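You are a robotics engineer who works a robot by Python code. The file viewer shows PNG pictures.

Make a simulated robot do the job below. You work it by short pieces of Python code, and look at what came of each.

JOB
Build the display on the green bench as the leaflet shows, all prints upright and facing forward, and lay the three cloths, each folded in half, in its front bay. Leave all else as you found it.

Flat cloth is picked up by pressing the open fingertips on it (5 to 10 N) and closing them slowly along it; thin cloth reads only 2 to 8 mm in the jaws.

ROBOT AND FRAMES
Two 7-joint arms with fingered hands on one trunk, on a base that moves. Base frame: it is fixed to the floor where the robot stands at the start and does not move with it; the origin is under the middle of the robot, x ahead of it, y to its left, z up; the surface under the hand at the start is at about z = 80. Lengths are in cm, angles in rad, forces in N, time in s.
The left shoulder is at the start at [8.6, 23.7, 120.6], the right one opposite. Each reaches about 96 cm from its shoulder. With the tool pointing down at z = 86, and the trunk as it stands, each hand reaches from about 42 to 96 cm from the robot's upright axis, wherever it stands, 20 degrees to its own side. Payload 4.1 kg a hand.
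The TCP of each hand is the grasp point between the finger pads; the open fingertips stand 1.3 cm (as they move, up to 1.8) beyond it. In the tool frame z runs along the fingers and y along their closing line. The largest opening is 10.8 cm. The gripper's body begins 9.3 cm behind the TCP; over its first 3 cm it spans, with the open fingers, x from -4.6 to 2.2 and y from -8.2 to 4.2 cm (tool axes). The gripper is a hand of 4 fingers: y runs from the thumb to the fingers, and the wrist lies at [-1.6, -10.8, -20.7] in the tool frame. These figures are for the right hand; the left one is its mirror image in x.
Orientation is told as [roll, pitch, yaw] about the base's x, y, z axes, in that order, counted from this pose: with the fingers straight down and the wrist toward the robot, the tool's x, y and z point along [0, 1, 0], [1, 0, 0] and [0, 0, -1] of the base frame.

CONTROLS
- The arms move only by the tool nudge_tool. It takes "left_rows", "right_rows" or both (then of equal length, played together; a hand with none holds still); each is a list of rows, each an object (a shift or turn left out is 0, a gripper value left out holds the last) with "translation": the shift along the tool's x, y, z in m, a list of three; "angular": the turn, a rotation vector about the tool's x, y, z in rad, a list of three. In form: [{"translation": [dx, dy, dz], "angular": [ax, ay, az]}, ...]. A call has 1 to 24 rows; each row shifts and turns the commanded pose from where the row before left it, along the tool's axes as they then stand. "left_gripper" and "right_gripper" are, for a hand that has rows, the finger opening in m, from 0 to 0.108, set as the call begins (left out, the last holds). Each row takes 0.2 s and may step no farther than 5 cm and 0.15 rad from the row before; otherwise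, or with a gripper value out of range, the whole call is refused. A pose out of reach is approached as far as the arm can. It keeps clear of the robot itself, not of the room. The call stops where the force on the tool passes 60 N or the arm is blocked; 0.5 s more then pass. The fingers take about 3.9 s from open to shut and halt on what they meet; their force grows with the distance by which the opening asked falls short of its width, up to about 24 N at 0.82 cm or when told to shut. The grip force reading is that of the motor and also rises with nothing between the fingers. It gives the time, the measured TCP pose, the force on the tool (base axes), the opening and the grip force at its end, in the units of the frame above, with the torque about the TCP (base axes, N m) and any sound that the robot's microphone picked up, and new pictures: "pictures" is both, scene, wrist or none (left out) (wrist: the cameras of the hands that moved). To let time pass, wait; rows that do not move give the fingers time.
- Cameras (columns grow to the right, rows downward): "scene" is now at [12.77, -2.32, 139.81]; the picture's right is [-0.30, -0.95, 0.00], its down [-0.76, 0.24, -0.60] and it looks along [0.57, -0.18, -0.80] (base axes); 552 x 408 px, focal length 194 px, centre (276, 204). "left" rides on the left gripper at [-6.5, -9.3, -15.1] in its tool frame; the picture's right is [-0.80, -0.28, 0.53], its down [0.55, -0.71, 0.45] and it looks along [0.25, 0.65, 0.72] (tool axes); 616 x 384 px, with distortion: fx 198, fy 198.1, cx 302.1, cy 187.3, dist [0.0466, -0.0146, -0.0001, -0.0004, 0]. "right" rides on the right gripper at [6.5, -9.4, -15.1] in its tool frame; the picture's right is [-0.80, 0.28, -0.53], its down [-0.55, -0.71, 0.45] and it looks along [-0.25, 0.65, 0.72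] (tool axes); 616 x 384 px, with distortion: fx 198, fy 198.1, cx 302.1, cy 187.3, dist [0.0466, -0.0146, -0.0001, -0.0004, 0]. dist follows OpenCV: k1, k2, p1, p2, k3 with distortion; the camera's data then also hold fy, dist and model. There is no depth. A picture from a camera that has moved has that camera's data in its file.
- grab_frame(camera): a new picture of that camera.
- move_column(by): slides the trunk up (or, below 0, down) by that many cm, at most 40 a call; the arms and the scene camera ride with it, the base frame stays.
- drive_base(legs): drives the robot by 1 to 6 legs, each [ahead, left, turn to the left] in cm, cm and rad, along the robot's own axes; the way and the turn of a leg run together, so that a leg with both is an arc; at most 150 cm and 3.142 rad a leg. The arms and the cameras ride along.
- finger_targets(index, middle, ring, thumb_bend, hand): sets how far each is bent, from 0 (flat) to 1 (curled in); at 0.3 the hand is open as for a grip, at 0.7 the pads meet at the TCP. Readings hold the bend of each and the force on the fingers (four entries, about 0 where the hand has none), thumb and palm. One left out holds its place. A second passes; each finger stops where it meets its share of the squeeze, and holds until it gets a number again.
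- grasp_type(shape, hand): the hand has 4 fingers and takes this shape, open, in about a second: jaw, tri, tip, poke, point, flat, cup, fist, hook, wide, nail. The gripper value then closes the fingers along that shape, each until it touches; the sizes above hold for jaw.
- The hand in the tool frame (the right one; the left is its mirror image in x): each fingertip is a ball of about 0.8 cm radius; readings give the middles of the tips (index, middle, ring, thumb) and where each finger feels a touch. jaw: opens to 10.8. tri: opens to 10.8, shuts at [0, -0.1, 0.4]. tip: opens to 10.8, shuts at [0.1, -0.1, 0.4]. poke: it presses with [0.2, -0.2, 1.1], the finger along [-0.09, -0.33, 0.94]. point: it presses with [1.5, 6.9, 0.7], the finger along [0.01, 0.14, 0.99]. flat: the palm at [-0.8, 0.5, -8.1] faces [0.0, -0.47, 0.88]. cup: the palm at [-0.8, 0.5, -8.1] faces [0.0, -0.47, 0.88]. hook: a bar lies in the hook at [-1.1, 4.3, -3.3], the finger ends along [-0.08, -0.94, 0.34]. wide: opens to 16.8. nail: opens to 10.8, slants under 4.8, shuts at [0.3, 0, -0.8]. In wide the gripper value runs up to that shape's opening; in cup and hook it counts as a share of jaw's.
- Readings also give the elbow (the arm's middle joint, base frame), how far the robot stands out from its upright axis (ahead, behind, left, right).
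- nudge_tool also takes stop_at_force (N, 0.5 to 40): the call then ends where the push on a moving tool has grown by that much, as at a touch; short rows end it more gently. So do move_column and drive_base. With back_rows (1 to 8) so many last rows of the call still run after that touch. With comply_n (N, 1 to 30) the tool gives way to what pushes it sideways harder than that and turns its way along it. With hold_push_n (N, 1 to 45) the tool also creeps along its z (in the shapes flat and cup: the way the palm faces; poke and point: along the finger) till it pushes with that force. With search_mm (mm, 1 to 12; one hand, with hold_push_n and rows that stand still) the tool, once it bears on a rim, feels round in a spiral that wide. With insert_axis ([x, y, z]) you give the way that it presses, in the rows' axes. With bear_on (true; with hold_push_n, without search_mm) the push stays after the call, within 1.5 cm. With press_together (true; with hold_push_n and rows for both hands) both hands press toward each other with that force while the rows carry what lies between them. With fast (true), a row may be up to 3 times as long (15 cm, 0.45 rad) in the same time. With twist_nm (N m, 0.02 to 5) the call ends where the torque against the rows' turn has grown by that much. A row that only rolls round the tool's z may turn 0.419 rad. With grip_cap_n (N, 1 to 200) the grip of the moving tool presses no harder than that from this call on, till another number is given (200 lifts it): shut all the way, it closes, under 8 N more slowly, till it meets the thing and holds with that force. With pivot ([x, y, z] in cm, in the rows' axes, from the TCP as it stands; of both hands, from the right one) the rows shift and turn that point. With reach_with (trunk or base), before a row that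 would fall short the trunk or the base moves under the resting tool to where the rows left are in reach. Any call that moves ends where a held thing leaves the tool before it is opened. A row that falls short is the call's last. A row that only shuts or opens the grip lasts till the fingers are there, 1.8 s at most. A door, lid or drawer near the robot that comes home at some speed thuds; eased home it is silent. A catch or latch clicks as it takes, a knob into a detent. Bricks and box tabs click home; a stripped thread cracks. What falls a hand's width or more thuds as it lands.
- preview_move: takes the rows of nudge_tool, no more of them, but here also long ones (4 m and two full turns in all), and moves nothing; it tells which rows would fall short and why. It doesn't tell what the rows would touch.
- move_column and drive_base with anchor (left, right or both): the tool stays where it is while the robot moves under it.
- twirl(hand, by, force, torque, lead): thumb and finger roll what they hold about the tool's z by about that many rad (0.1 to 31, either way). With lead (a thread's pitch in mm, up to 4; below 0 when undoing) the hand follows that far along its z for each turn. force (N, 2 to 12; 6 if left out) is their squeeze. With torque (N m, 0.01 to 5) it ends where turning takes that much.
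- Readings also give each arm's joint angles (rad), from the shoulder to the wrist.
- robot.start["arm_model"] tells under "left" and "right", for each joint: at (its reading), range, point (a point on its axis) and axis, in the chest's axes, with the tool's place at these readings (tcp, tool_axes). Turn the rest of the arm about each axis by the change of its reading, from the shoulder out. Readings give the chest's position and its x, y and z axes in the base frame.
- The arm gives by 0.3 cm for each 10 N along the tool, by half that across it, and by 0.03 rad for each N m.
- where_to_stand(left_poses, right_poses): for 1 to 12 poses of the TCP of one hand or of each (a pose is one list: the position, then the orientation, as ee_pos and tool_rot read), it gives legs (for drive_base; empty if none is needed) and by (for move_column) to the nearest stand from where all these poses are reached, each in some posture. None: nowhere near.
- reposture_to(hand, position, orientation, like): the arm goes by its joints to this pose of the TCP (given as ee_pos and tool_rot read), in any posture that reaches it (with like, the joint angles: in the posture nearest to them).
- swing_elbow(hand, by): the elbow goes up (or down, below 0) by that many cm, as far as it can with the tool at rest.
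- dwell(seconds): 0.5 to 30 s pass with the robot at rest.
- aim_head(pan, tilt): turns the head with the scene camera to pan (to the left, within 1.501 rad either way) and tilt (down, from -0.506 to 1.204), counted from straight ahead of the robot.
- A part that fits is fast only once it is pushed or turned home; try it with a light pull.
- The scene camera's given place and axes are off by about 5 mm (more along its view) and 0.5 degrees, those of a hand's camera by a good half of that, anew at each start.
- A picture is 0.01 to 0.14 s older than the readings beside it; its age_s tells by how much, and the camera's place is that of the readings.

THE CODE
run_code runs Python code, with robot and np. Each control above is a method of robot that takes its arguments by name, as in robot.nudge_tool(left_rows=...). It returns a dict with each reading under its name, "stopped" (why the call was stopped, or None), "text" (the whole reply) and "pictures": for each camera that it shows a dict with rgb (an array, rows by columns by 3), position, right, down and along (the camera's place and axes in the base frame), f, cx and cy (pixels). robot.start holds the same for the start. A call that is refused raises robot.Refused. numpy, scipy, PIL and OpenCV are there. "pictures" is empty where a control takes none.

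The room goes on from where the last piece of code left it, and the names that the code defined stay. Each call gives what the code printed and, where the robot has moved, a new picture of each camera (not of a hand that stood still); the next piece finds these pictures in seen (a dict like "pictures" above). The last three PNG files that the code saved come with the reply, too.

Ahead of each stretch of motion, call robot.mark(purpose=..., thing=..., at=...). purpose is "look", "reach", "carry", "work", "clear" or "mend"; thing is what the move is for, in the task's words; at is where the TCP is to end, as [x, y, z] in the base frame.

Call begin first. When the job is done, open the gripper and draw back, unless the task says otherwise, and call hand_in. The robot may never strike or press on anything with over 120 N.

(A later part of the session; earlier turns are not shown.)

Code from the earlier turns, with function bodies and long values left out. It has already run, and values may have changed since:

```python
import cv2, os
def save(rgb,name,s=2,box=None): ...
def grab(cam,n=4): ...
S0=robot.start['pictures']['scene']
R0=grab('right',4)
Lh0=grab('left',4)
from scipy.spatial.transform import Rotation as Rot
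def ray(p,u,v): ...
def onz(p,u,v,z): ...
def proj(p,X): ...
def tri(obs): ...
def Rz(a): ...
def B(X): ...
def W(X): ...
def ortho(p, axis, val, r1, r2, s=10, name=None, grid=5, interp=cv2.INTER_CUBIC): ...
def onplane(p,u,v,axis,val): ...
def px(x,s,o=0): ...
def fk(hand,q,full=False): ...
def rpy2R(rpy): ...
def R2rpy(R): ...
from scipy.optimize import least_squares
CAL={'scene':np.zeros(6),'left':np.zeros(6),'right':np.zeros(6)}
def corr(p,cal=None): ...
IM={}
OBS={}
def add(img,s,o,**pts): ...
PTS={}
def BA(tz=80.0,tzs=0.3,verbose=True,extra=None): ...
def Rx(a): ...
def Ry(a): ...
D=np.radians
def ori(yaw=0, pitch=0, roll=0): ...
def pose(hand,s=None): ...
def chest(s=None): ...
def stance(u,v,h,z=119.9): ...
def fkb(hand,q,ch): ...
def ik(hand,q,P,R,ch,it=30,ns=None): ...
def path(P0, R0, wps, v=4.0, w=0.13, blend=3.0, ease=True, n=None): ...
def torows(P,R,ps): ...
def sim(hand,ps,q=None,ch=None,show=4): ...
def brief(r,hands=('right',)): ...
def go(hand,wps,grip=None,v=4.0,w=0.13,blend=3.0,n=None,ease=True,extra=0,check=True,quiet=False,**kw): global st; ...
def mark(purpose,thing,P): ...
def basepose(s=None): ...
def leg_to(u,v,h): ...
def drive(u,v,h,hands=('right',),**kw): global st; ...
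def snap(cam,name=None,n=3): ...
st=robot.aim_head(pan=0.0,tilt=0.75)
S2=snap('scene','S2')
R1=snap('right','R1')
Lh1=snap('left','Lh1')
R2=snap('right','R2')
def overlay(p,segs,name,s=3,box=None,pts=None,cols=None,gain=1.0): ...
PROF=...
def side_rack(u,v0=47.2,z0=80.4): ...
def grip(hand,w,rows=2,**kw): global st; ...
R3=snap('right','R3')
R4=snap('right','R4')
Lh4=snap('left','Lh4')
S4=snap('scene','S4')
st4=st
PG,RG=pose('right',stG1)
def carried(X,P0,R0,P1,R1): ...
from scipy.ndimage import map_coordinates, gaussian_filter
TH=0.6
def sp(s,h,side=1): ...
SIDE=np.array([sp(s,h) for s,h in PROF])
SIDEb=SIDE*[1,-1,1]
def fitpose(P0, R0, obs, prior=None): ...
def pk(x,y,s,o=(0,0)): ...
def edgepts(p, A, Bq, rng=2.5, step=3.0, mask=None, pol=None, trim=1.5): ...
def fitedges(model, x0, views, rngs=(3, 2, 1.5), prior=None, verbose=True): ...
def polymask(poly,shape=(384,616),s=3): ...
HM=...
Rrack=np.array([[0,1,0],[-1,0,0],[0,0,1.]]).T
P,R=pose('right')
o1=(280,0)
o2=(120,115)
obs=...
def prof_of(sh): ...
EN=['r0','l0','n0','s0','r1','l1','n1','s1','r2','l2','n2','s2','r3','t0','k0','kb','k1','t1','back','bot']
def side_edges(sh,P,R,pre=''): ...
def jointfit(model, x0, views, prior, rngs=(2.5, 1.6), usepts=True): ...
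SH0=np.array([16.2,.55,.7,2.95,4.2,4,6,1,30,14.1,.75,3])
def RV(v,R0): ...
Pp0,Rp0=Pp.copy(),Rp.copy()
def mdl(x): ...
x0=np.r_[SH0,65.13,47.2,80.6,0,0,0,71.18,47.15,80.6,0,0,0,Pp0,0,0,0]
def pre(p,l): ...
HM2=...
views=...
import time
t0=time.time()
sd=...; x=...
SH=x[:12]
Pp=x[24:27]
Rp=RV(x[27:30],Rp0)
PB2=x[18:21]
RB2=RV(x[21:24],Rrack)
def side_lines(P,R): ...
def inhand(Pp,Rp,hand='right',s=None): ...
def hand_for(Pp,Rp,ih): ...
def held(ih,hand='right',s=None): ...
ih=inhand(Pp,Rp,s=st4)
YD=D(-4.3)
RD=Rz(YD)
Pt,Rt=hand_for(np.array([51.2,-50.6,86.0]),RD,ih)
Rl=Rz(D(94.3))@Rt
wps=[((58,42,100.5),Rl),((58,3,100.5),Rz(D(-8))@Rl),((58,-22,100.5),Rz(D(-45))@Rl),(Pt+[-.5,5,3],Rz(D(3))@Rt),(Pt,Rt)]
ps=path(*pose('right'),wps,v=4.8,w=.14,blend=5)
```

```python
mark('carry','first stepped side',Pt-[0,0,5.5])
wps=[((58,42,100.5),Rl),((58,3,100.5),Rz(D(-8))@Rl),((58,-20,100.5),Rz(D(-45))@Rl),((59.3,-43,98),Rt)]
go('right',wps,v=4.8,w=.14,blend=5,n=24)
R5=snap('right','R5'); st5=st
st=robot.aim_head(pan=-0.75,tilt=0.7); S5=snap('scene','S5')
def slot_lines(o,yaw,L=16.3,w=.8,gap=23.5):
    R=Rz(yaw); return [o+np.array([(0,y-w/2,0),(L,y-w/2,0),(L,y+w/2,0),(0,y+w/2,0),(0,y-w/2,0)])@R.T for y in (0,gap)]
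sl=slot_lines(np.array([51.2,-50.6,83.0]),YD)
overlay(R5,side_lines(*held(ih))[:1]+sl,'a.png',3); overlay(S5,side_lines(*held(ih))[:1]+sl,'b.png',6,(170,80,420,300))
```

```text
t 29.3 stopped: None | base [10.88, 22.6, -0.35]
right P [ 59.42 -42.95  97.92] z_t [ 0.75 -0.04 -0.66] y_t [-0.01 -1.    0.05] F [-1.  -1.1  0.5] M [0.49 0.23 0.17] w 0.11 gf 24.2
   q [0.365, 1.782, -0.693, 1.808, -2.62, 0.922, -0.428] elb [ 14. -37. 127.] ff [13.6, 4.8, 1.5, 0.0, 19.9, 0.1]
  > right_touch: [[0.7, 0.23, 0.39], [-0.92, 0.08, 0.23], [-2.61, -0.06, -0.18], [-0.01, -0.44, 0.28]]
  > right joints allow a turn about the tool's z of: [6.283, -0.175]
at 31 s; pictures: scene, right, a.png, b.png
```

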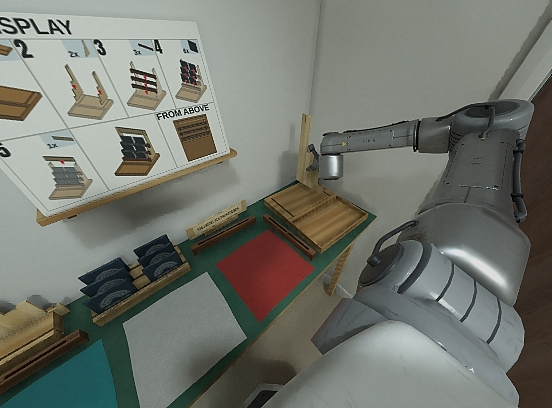

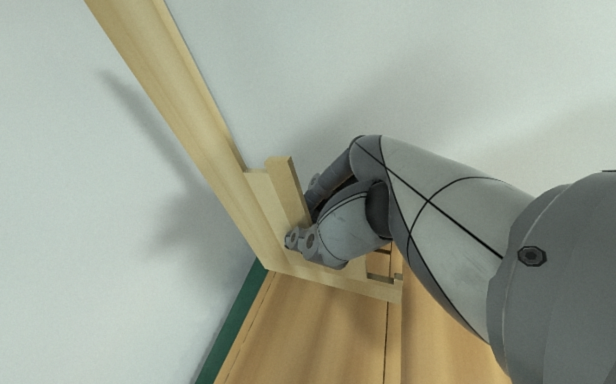

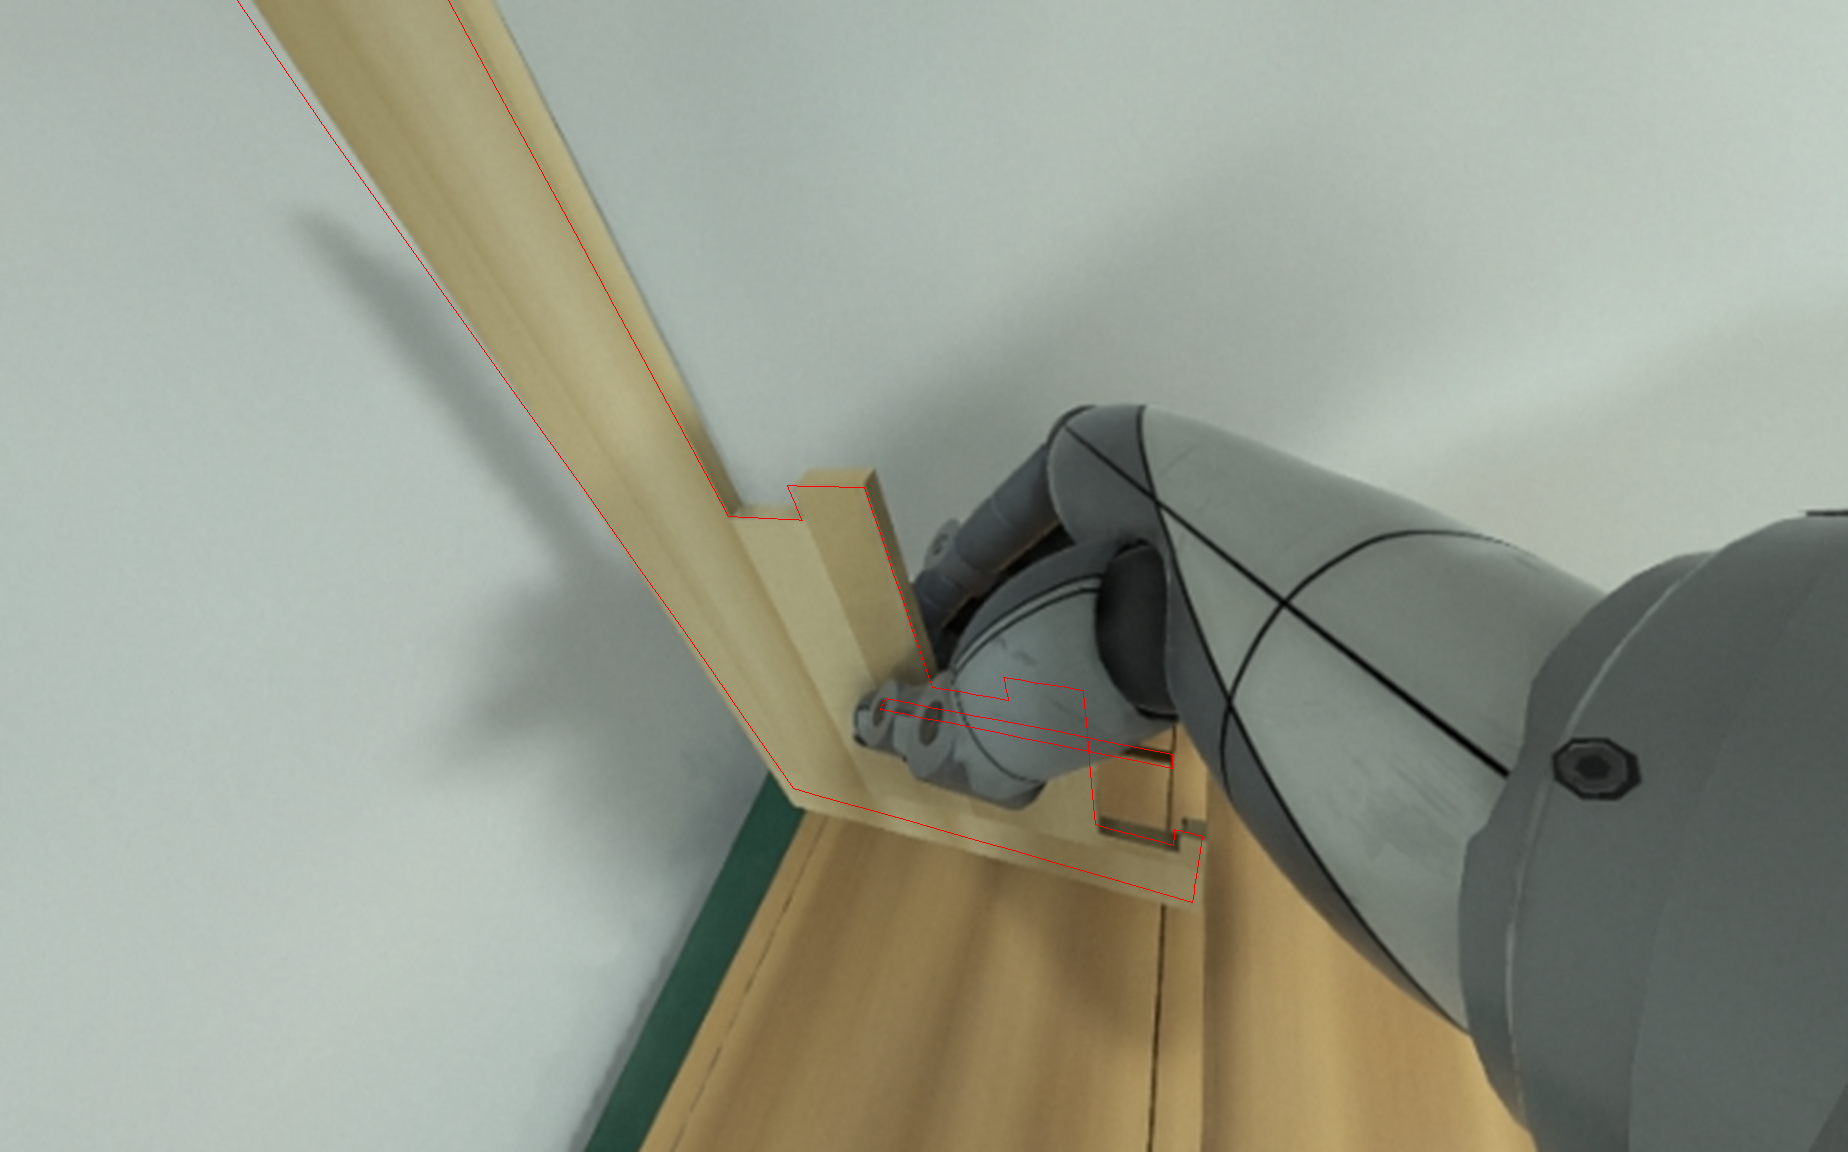

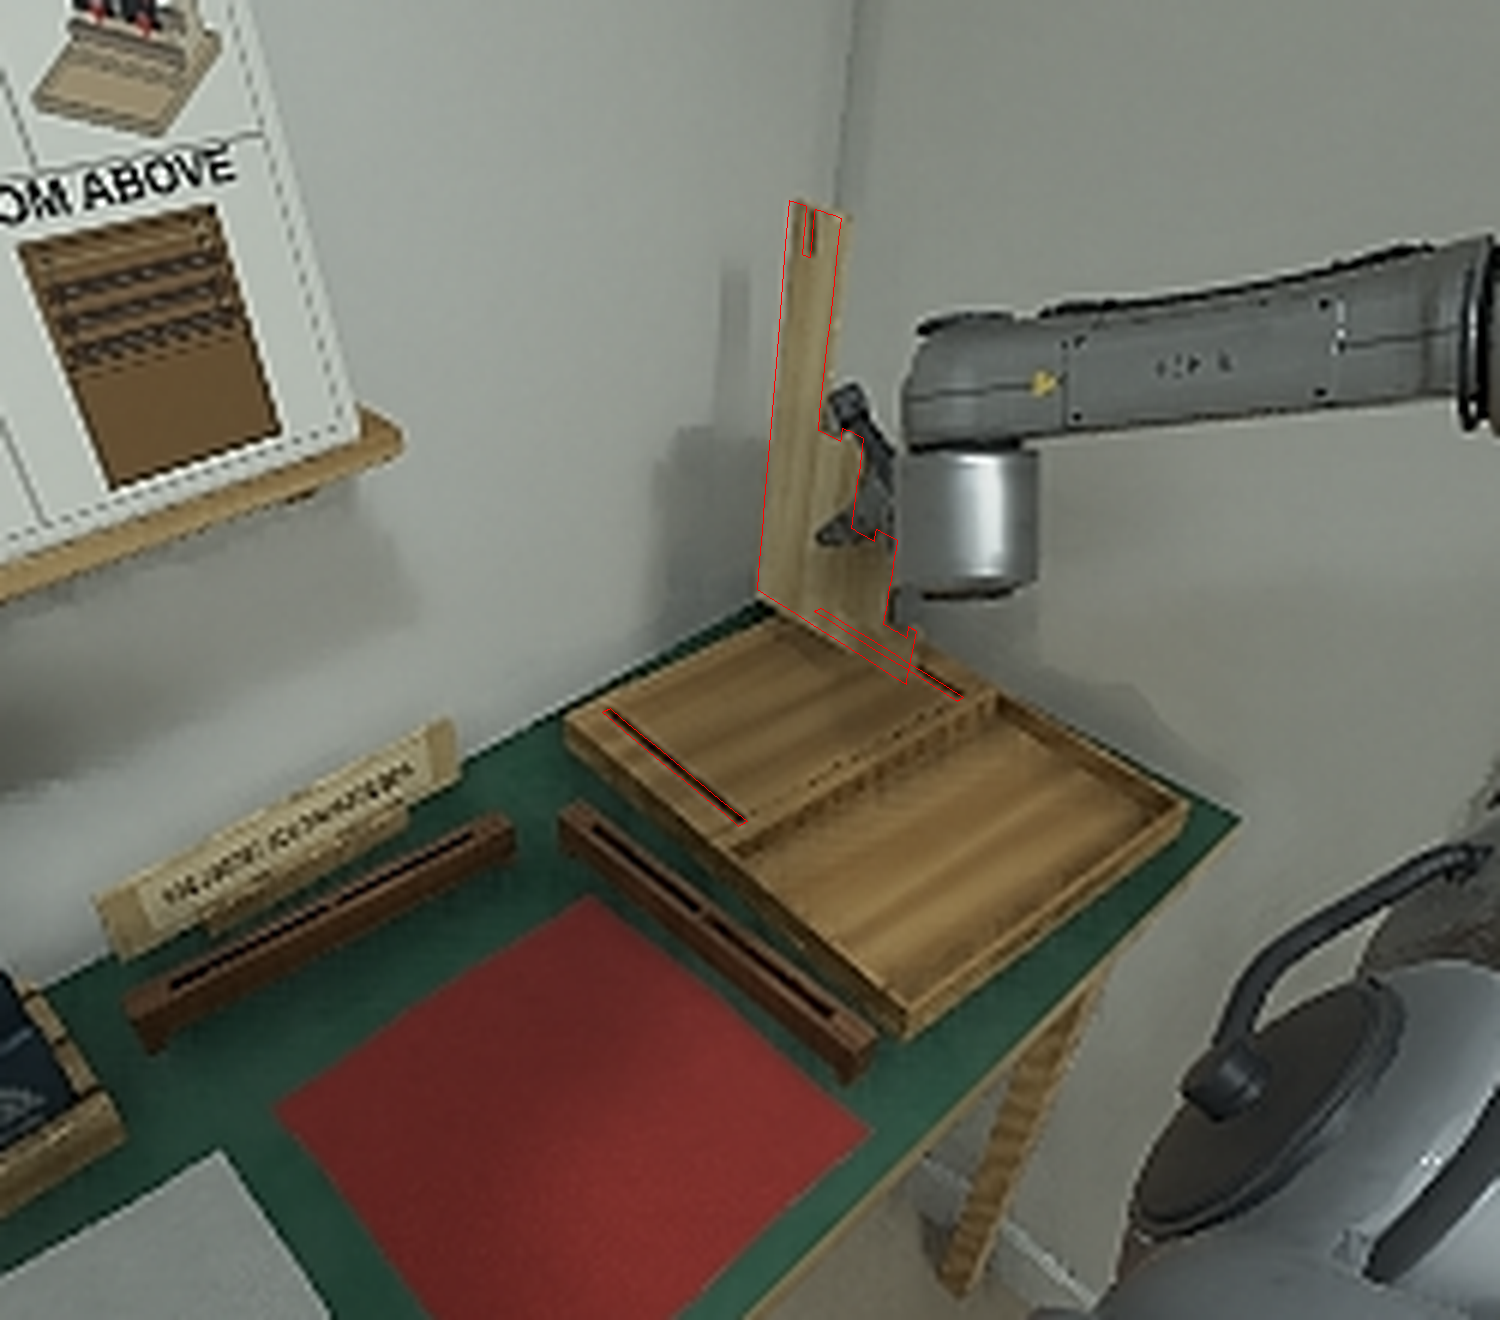

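```python
def fit_side(views,P0,R0,rngs=(6,3,1.6),anchor=None):
    a=np.array([8.6,0,8.8]) if anchor is None else anchor
    c0=P0+R0@a
    def PR(x):
        R=RV(x[3:],R0); return c0+x[:3]-R@a,R
    x,sd=fitedges(lambda x:side_edges(SH,*PR(x)),np.zeros(6),views,rngs,prior=lambda x:np.r_[x[:3]/.25,x[3:]/.1])
    print('d',x[:3],np.degrees(x[3:]),'sd',sd[:3],np.degrees(sd[3:]))
    return PR(x)
HE='back r3 r3_ s2_ l2_ r2 r2_ r1 s0_ r0 bot'.split()
Pp,Rp=fit_side([(R5,HE,HM,.3),(S5,'back t0_ t1_'.split(),None,.5)],*held(ih))
print(Pp,np.degrees(Rot.from_matrix(Rp).as_rotvec()))
overlay(R5,side_lines(Pp,Rp),'a.png',5,(60,0,420,320),cols=[(255,0,0),(0,0,255)])
ih5=inhand(Pp,Rp)
```

```text
r:back(105) -0.1 r:r3(47) +0.1 r:r3_(49) -0.9 r:s2_(5) +0.2 r:l2_(7) -0.2 r:r2(16) +0.1 r:r2_(12) +0.2 r:r1(6) -0.0 r:s0_(8) +0.2 r:r0(8) -0.0 r:bot(45) +0.2 s:back(21) +0.4 s:t0_(2) -0.1
d [-0.03  0.16 -0.03] [2.31 0.86 0.79] sd [0.01 0.01 0.02] [0.07 0.07 0.08]
[ 50.8  -41.7   89.24] [ 2.19  0.86 -3.46]
at 31 s; pictures: a.png
```

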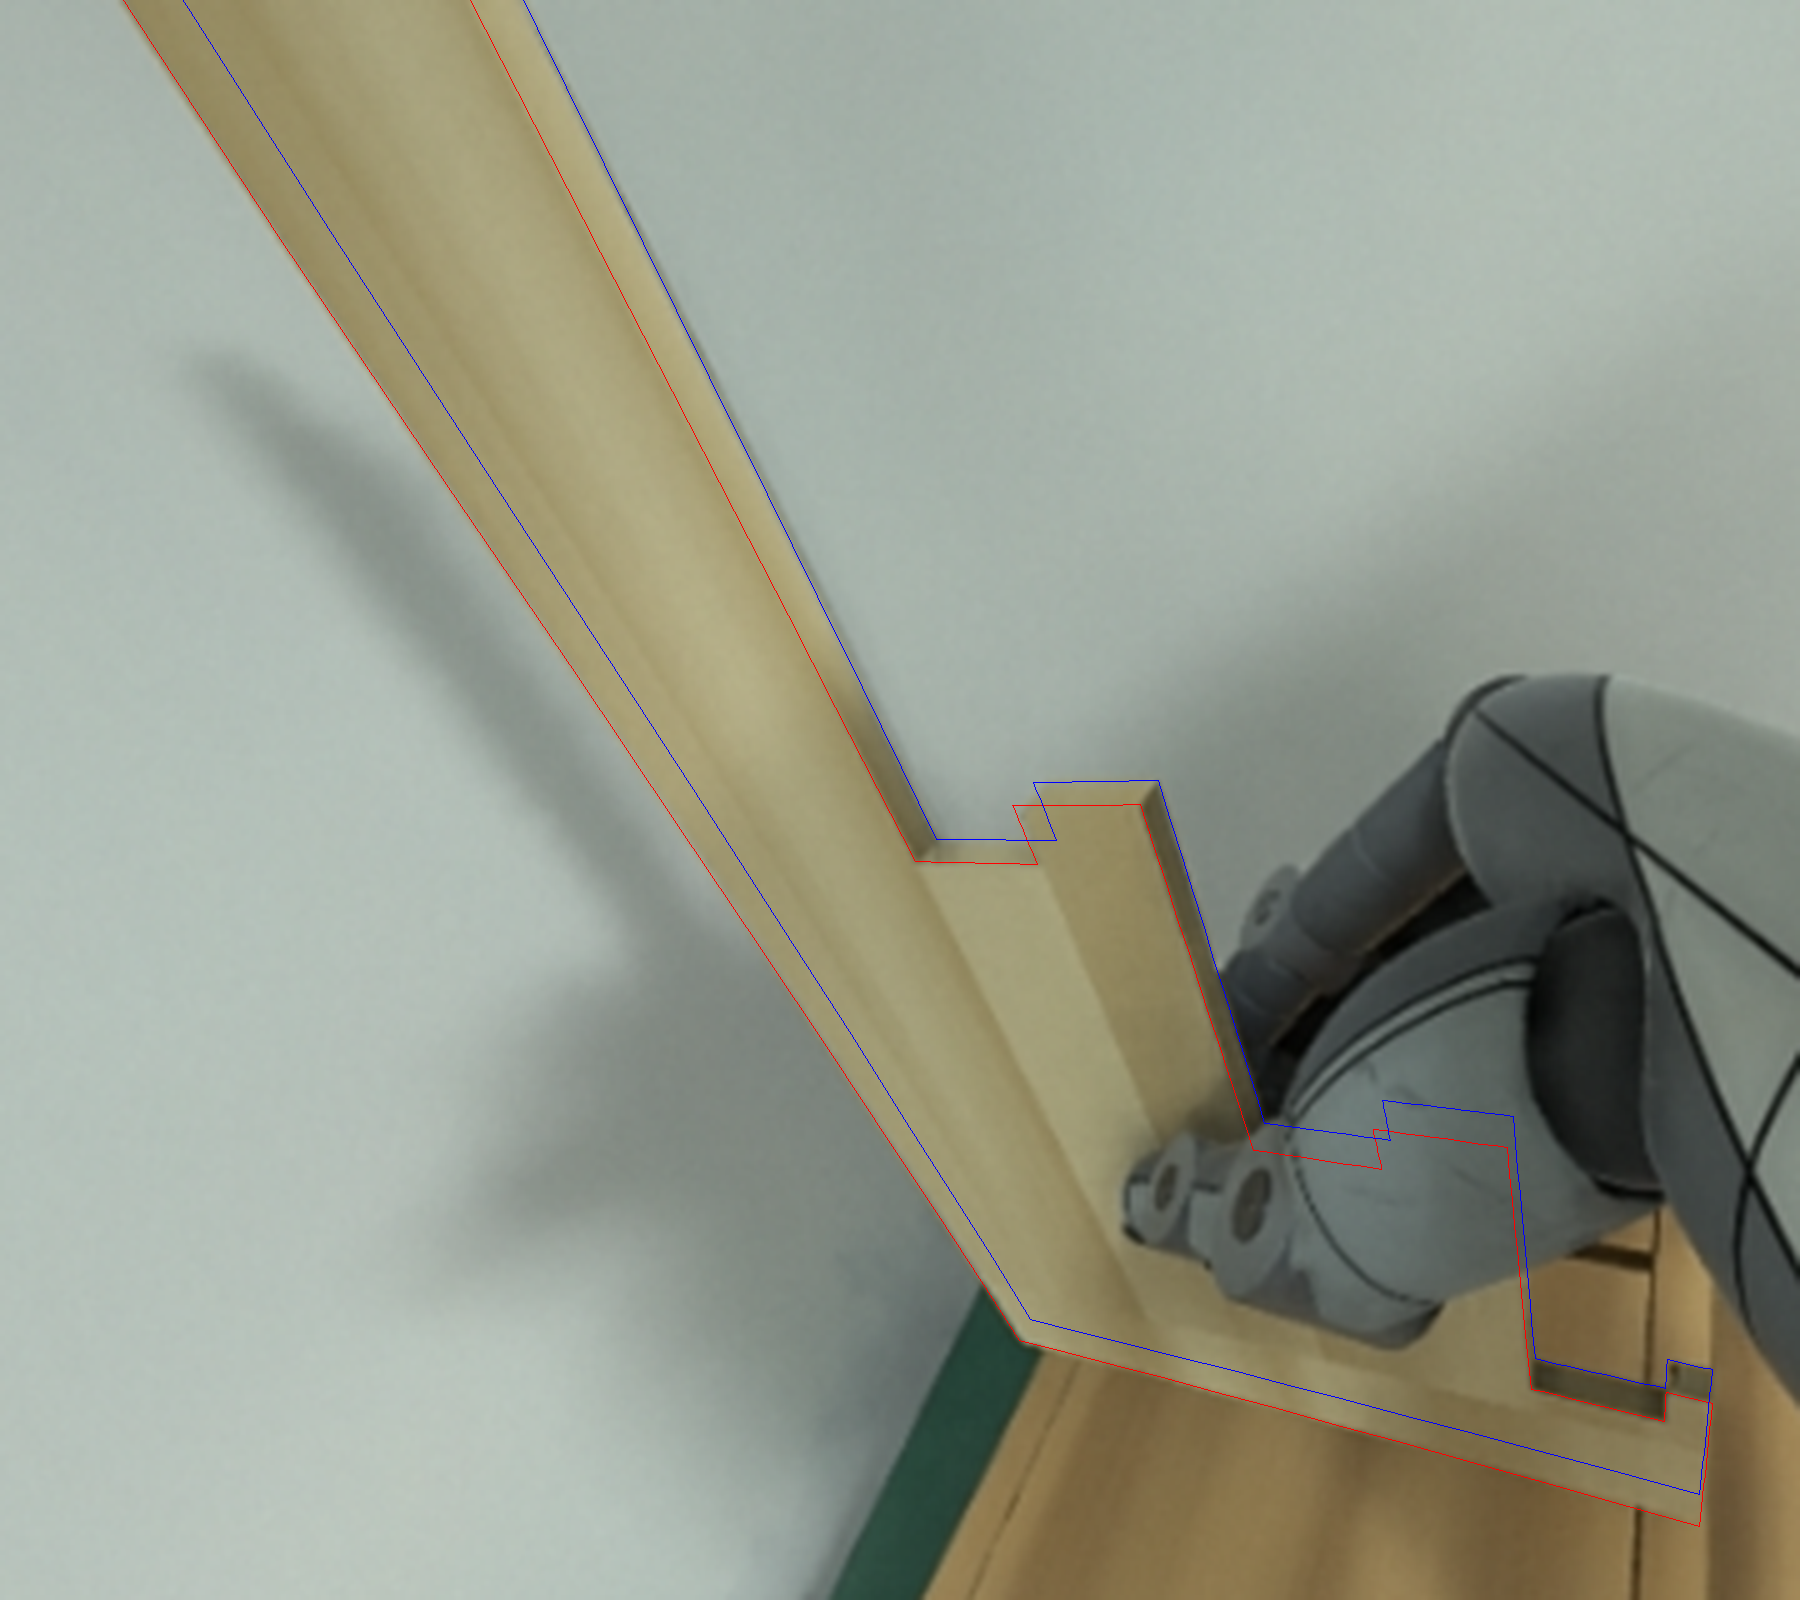

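```python
Pt,Rt=hand_for(np.array([51.2,-50.6,85.2]),RD,ih5)
P,R=pose('right')
go('right',[(Pt+[0,1.5,1.2],Rt),(Pt,Rt)],v=2.5,blend=1.5)
R6=snap('right','R6',2); st6=st; S6=snap('scene','S6',2)
Pp,Rp=fit_side([(R6,HE,HM,.3),(S6,'back t0_ t1_'.split(),None,.5)],*held(ih5))
print(Pp,np.degrees(Rot.from_matrix(Rp).as_rotvec())); ih6=inhand(Pp,Rp)
overlay(R6,side_lines(Pp,Rp)[:1]+sl,'a.png',9,(240,220,440,350),cols=[(255,0,0),(0,0,255),(0,0,255)])
save(R6['rgb'],'b.png',9,(240,220,440,350))
```

```text
t 32.5 stopped: None | base [10.88, 22.6, -0.35]
right P [ 59.75 -51.69  93.99] z_t [ 0.76 -0.07 -0.65] y_t [-0.02 -1.    0.08] F [-2.2 -0.2  1.2] M [0.6  0.1  0.25] w 0.07 gf 24.0
   q [0.358, 1.702, -0.777, 1.534, -2.709, 0.709, -0.442] elb [ 15. -37. 124.] ff [10.6, 6.3, 1.7, 0.0, 18.4, 0.1]
  > right_touch: [[0.89, 0.48, 0.32], [-0.96, 0.16, 0.18], [-2.65, -0.12, -0.15], [-0.01, -0.28, 0.29]]
  > right joints allow a turn about the tool's z of: [6.283, 0.0]
r:back(109) +0.0 r:r3(46) -0.1 r:r3_(62) +0.0 r:s2_(5) +0.1 r:l2_(8) -0.1 r:r2(21) +0.0 r:r2_(14) +0.1 r:r1(5) -0.8 r:s0_(8) +0.1 r:r0(7) +0.3 r:bot(47) -0.0 s:back(20) +0.2 s:t0_(2) -0.1
d [ 0.03 -0.05  0.  ] [0.79 2.49 1.72] sd [0.01 0.01 0.01] [0.07 0.07 0.07]
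[ 50.9  -50.8   85.55] [ 1.01  2.6  -2.38]
at 33 s; pictures: scene, right, a.png, b.png
```

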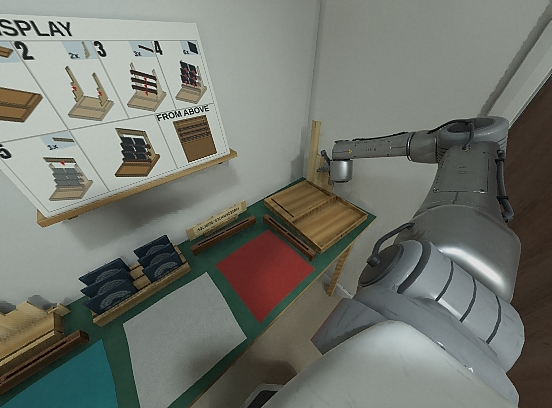

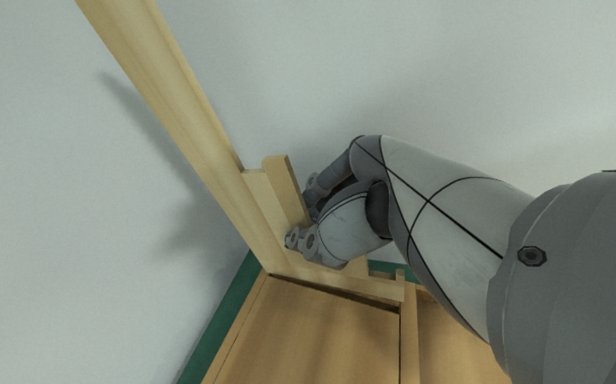

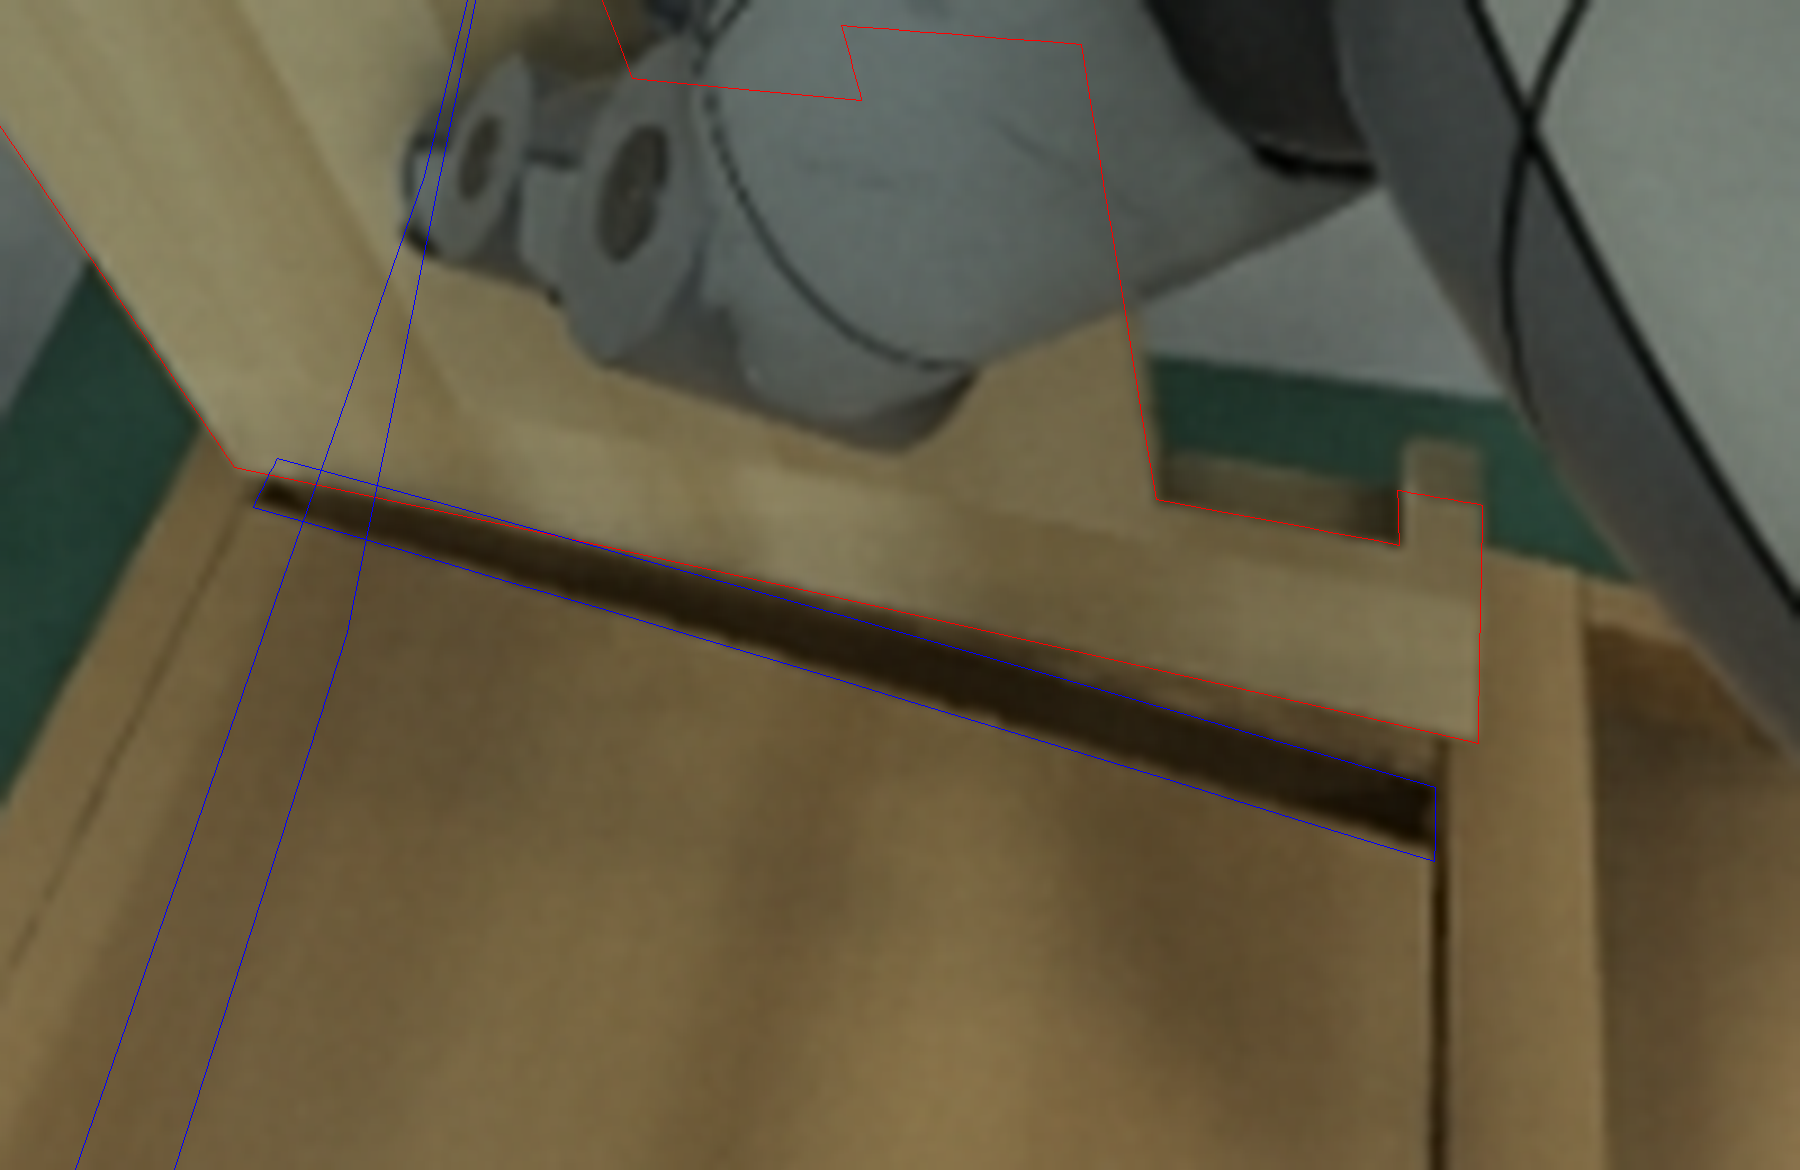

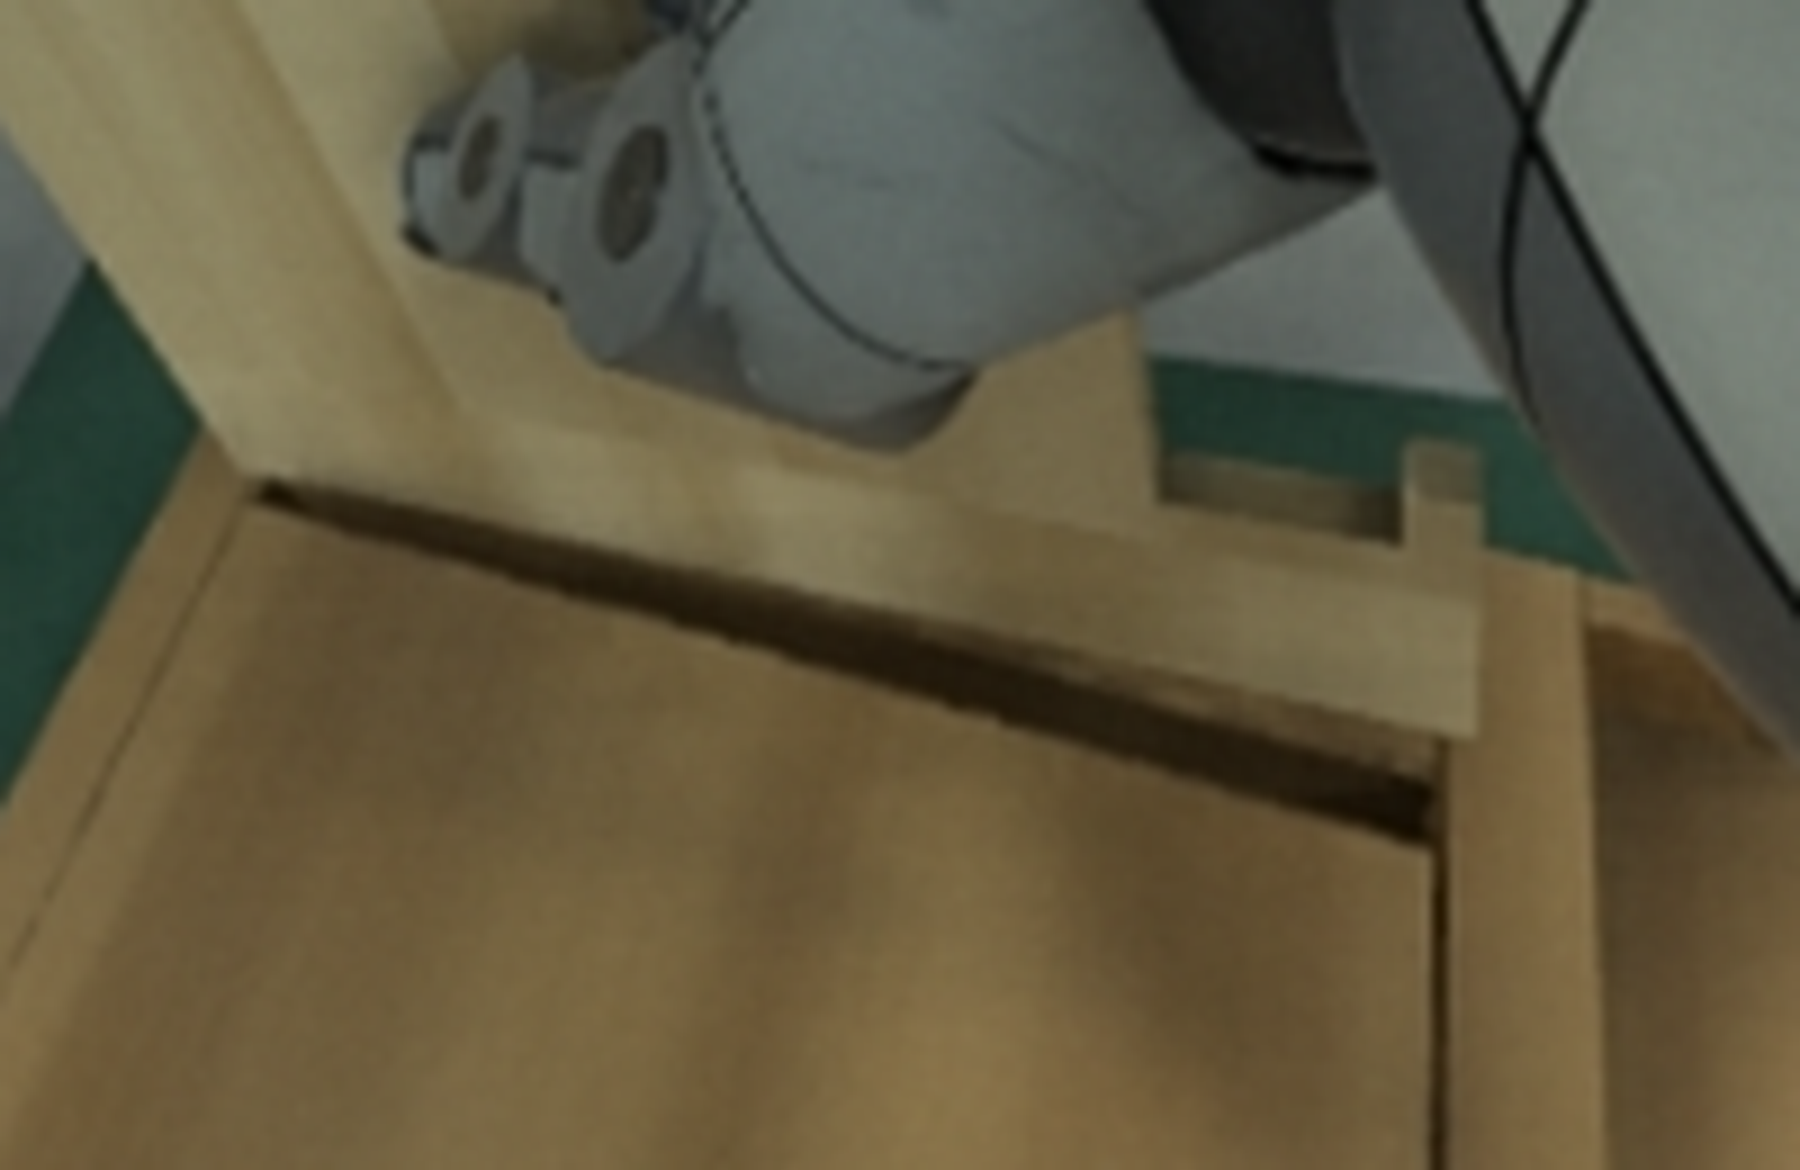

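```python
def base_edges(x):
    u0,v0,z,yaw,L,w,gap,bk,sl_,div,fr,wall=x; R=Rz(yaw); o=np.array([u0,v0,z]); M={}
    f=lambda a,b,c=0: o+R@np.array([a,b,c])
    for n,y in (('R',0),('L',gap)):
        M[n+'l']=(f(0,y+w/2),f(L,y+w/2)); M[n+'r']=(f(0,y-w/2),f(L,y-w/2))
        M[n+'rf']=(f(0,y-w/2),f(6,y-w/2))
    M['back']=(f(bk,-sl_),f(bk,gap+sl_)); M['backm']=(f(bk,1.5),f(bk,gap+sl_)); M['backr']=(f(bk,-sl_),f(bk,gap-3)); M['left']=(f(fr,gap+sl_),f(bk,gap+sl_)); M['right']=(f(fr,-sl_),f(bk,-sl_))
    M['rightf']=(f(-2.5,-sl_),f(-0.3,-sl_))
    M['div']=(f(div,-sl_+wall),f(div,gap+sl_-wall)); M['front']=(f(fr,-sl_),f(fr,gap+sl_))
    M['frontb']=(f(fr,-sl_,80-z),f(fr,gap+sl_,80-z)); M['leftb']=(f(fr,gap+sl_,80-z),f(bk,gap+sl_,80-z))
    return M
BX0=np.array([51.2,-50.6,83,YD,16.3,.75,23.5,17.5,3.4,-1.6,-18.3,.7])
HM0=polymask([(805,920),(850,820),(905,770),(950,690),(990,610),(900,550),(1045,440),(1080,400),(1150,400),(1600,580),(1848,500),(1848,1152),(1530,1152),(1450,1020),(1300,900),(1175,735),(1060,830),(1035,875),(960,865),(930,935),(880,935),(850,972),(810,960)])
PM5=HM|polymask([(240,0),(500,0),(1210,820),(1200,915),(790,810)])
views=[(R6,['Rl','Rrf','backm','div','rightf'],HM,.25),(R5,['backm','div'],PM5,.3),(R1,['Ll','Lr','Rl','Rr','backr','div','right','leftb'],HM0,.3),(R0,['Ll','Lr','back','leftb'],HM0,.3),
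(S5,['Ll','Lr','leftb','frontb'],None,.6),(S2,['Ll','Lr','Rl','Rr','back','right','frontb','div','leftb'],None,.6),(S0,['Ll','Lr','Rl','Rr','back','div'],None,.6)]
BX,sd=fitedges(base_edges,BX0,views,rngs=(2.2,1.2,1.0),prior=lambda x:(x-BX0)/[1,1,.3,.05,.01,.1,.5,1,1,1,1,.01])
print(BX,np.degrees(BX[3]),sd)
M=base_edges(BX)
overlay(R6,[list(M[k]) for k in ('Rl','Rr','back','div','right')],'a.png',6,(160,220,460,384))
overlay(R1,[list(v) for v in M.values()],'b.png',10,(295,245,455,384))
overlay(S5,[list(v) for v in M.values()],'c.png',12,(255,170,385,260))
def toD(X): return (np.asarray(X)-BX[:3])@Rz(BX[3])
for nm,(x_,y_) in dict(rearL=(252,502),frontL=(1430,848),frontR=(1432,782),seamR=(8,955),seamF=(1441,1160)).items():
    print(nm,toD(onplane(corr(R6),*pk(x_,y_,9,(240,220)),'z',BX[2])))
print('plate',toD(Pp),toD(Pp+Rp@[SH[0],0,0]))
```

```text
r:Rl(46) +0.1 r:Rrf(19) +0.1 r:backm(41) +0.0 r:div(32) +0.1 r:rightf(1) -1.8 r:backm(39) -0.1 r:div(23) -0.2 r:Ll(21) +0.3 r:Lr(22) +0.3 r:Rl(24) +0.0 r:Rr(22) -0.3 r:backr(19) -0.1 r:div(25) +0.1 r:right(22) -0.5 r:leftb(22) -0.1 r:Ll(26) -0.2 r:Lr(25) +0.0 r:back(36) +0.0 r:leftb(16) -0.2 s:Ll(8) +0.1 s:Lr(9) -0.1 s:leftb(19) -0.2 s:frontb(19) -0.2 s:Ll(13) +0.2 s:Lr(13) +0.2 s:Rl(16) +0.1 s:Rr(16) +0.0 s:back(26) +0.1 s:right(26) -0.4 s:frontb(34) +0.1 s:div(30) +0.3 s:leftb(28) -0.1 s:Ll(11) +0.2 s:Lr(11) +0.2 s:Rl(12) +0.1 s:Rr(12) +0.1 s:back(23) +0.1 s:div(29) +0.3
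[ 51.19 -50.53  83.36  -0.07  16.3    0.73  23.5   17.57   3.08  -1.51 -18.53   0.7 ] -4.180990941843917 [0.5  0.04 0.02 0.   0.01 0.01 0.02 0.51 0.03 0.51 0.51 0.01]
rearL [16.15  0.36  0.  ]
frontL [0.08 0.34 0.  ]
frontR [ 0.07 -0.37  0.  ]
seamR [16.39  6.47  0.  ]
seamF [-0.05  3.21  0.  ]
plate [-0.27 -0.29  2.19] [15.79  0.22  1.46]
at 33 s; pictures: a.png, b.png, c.png
```

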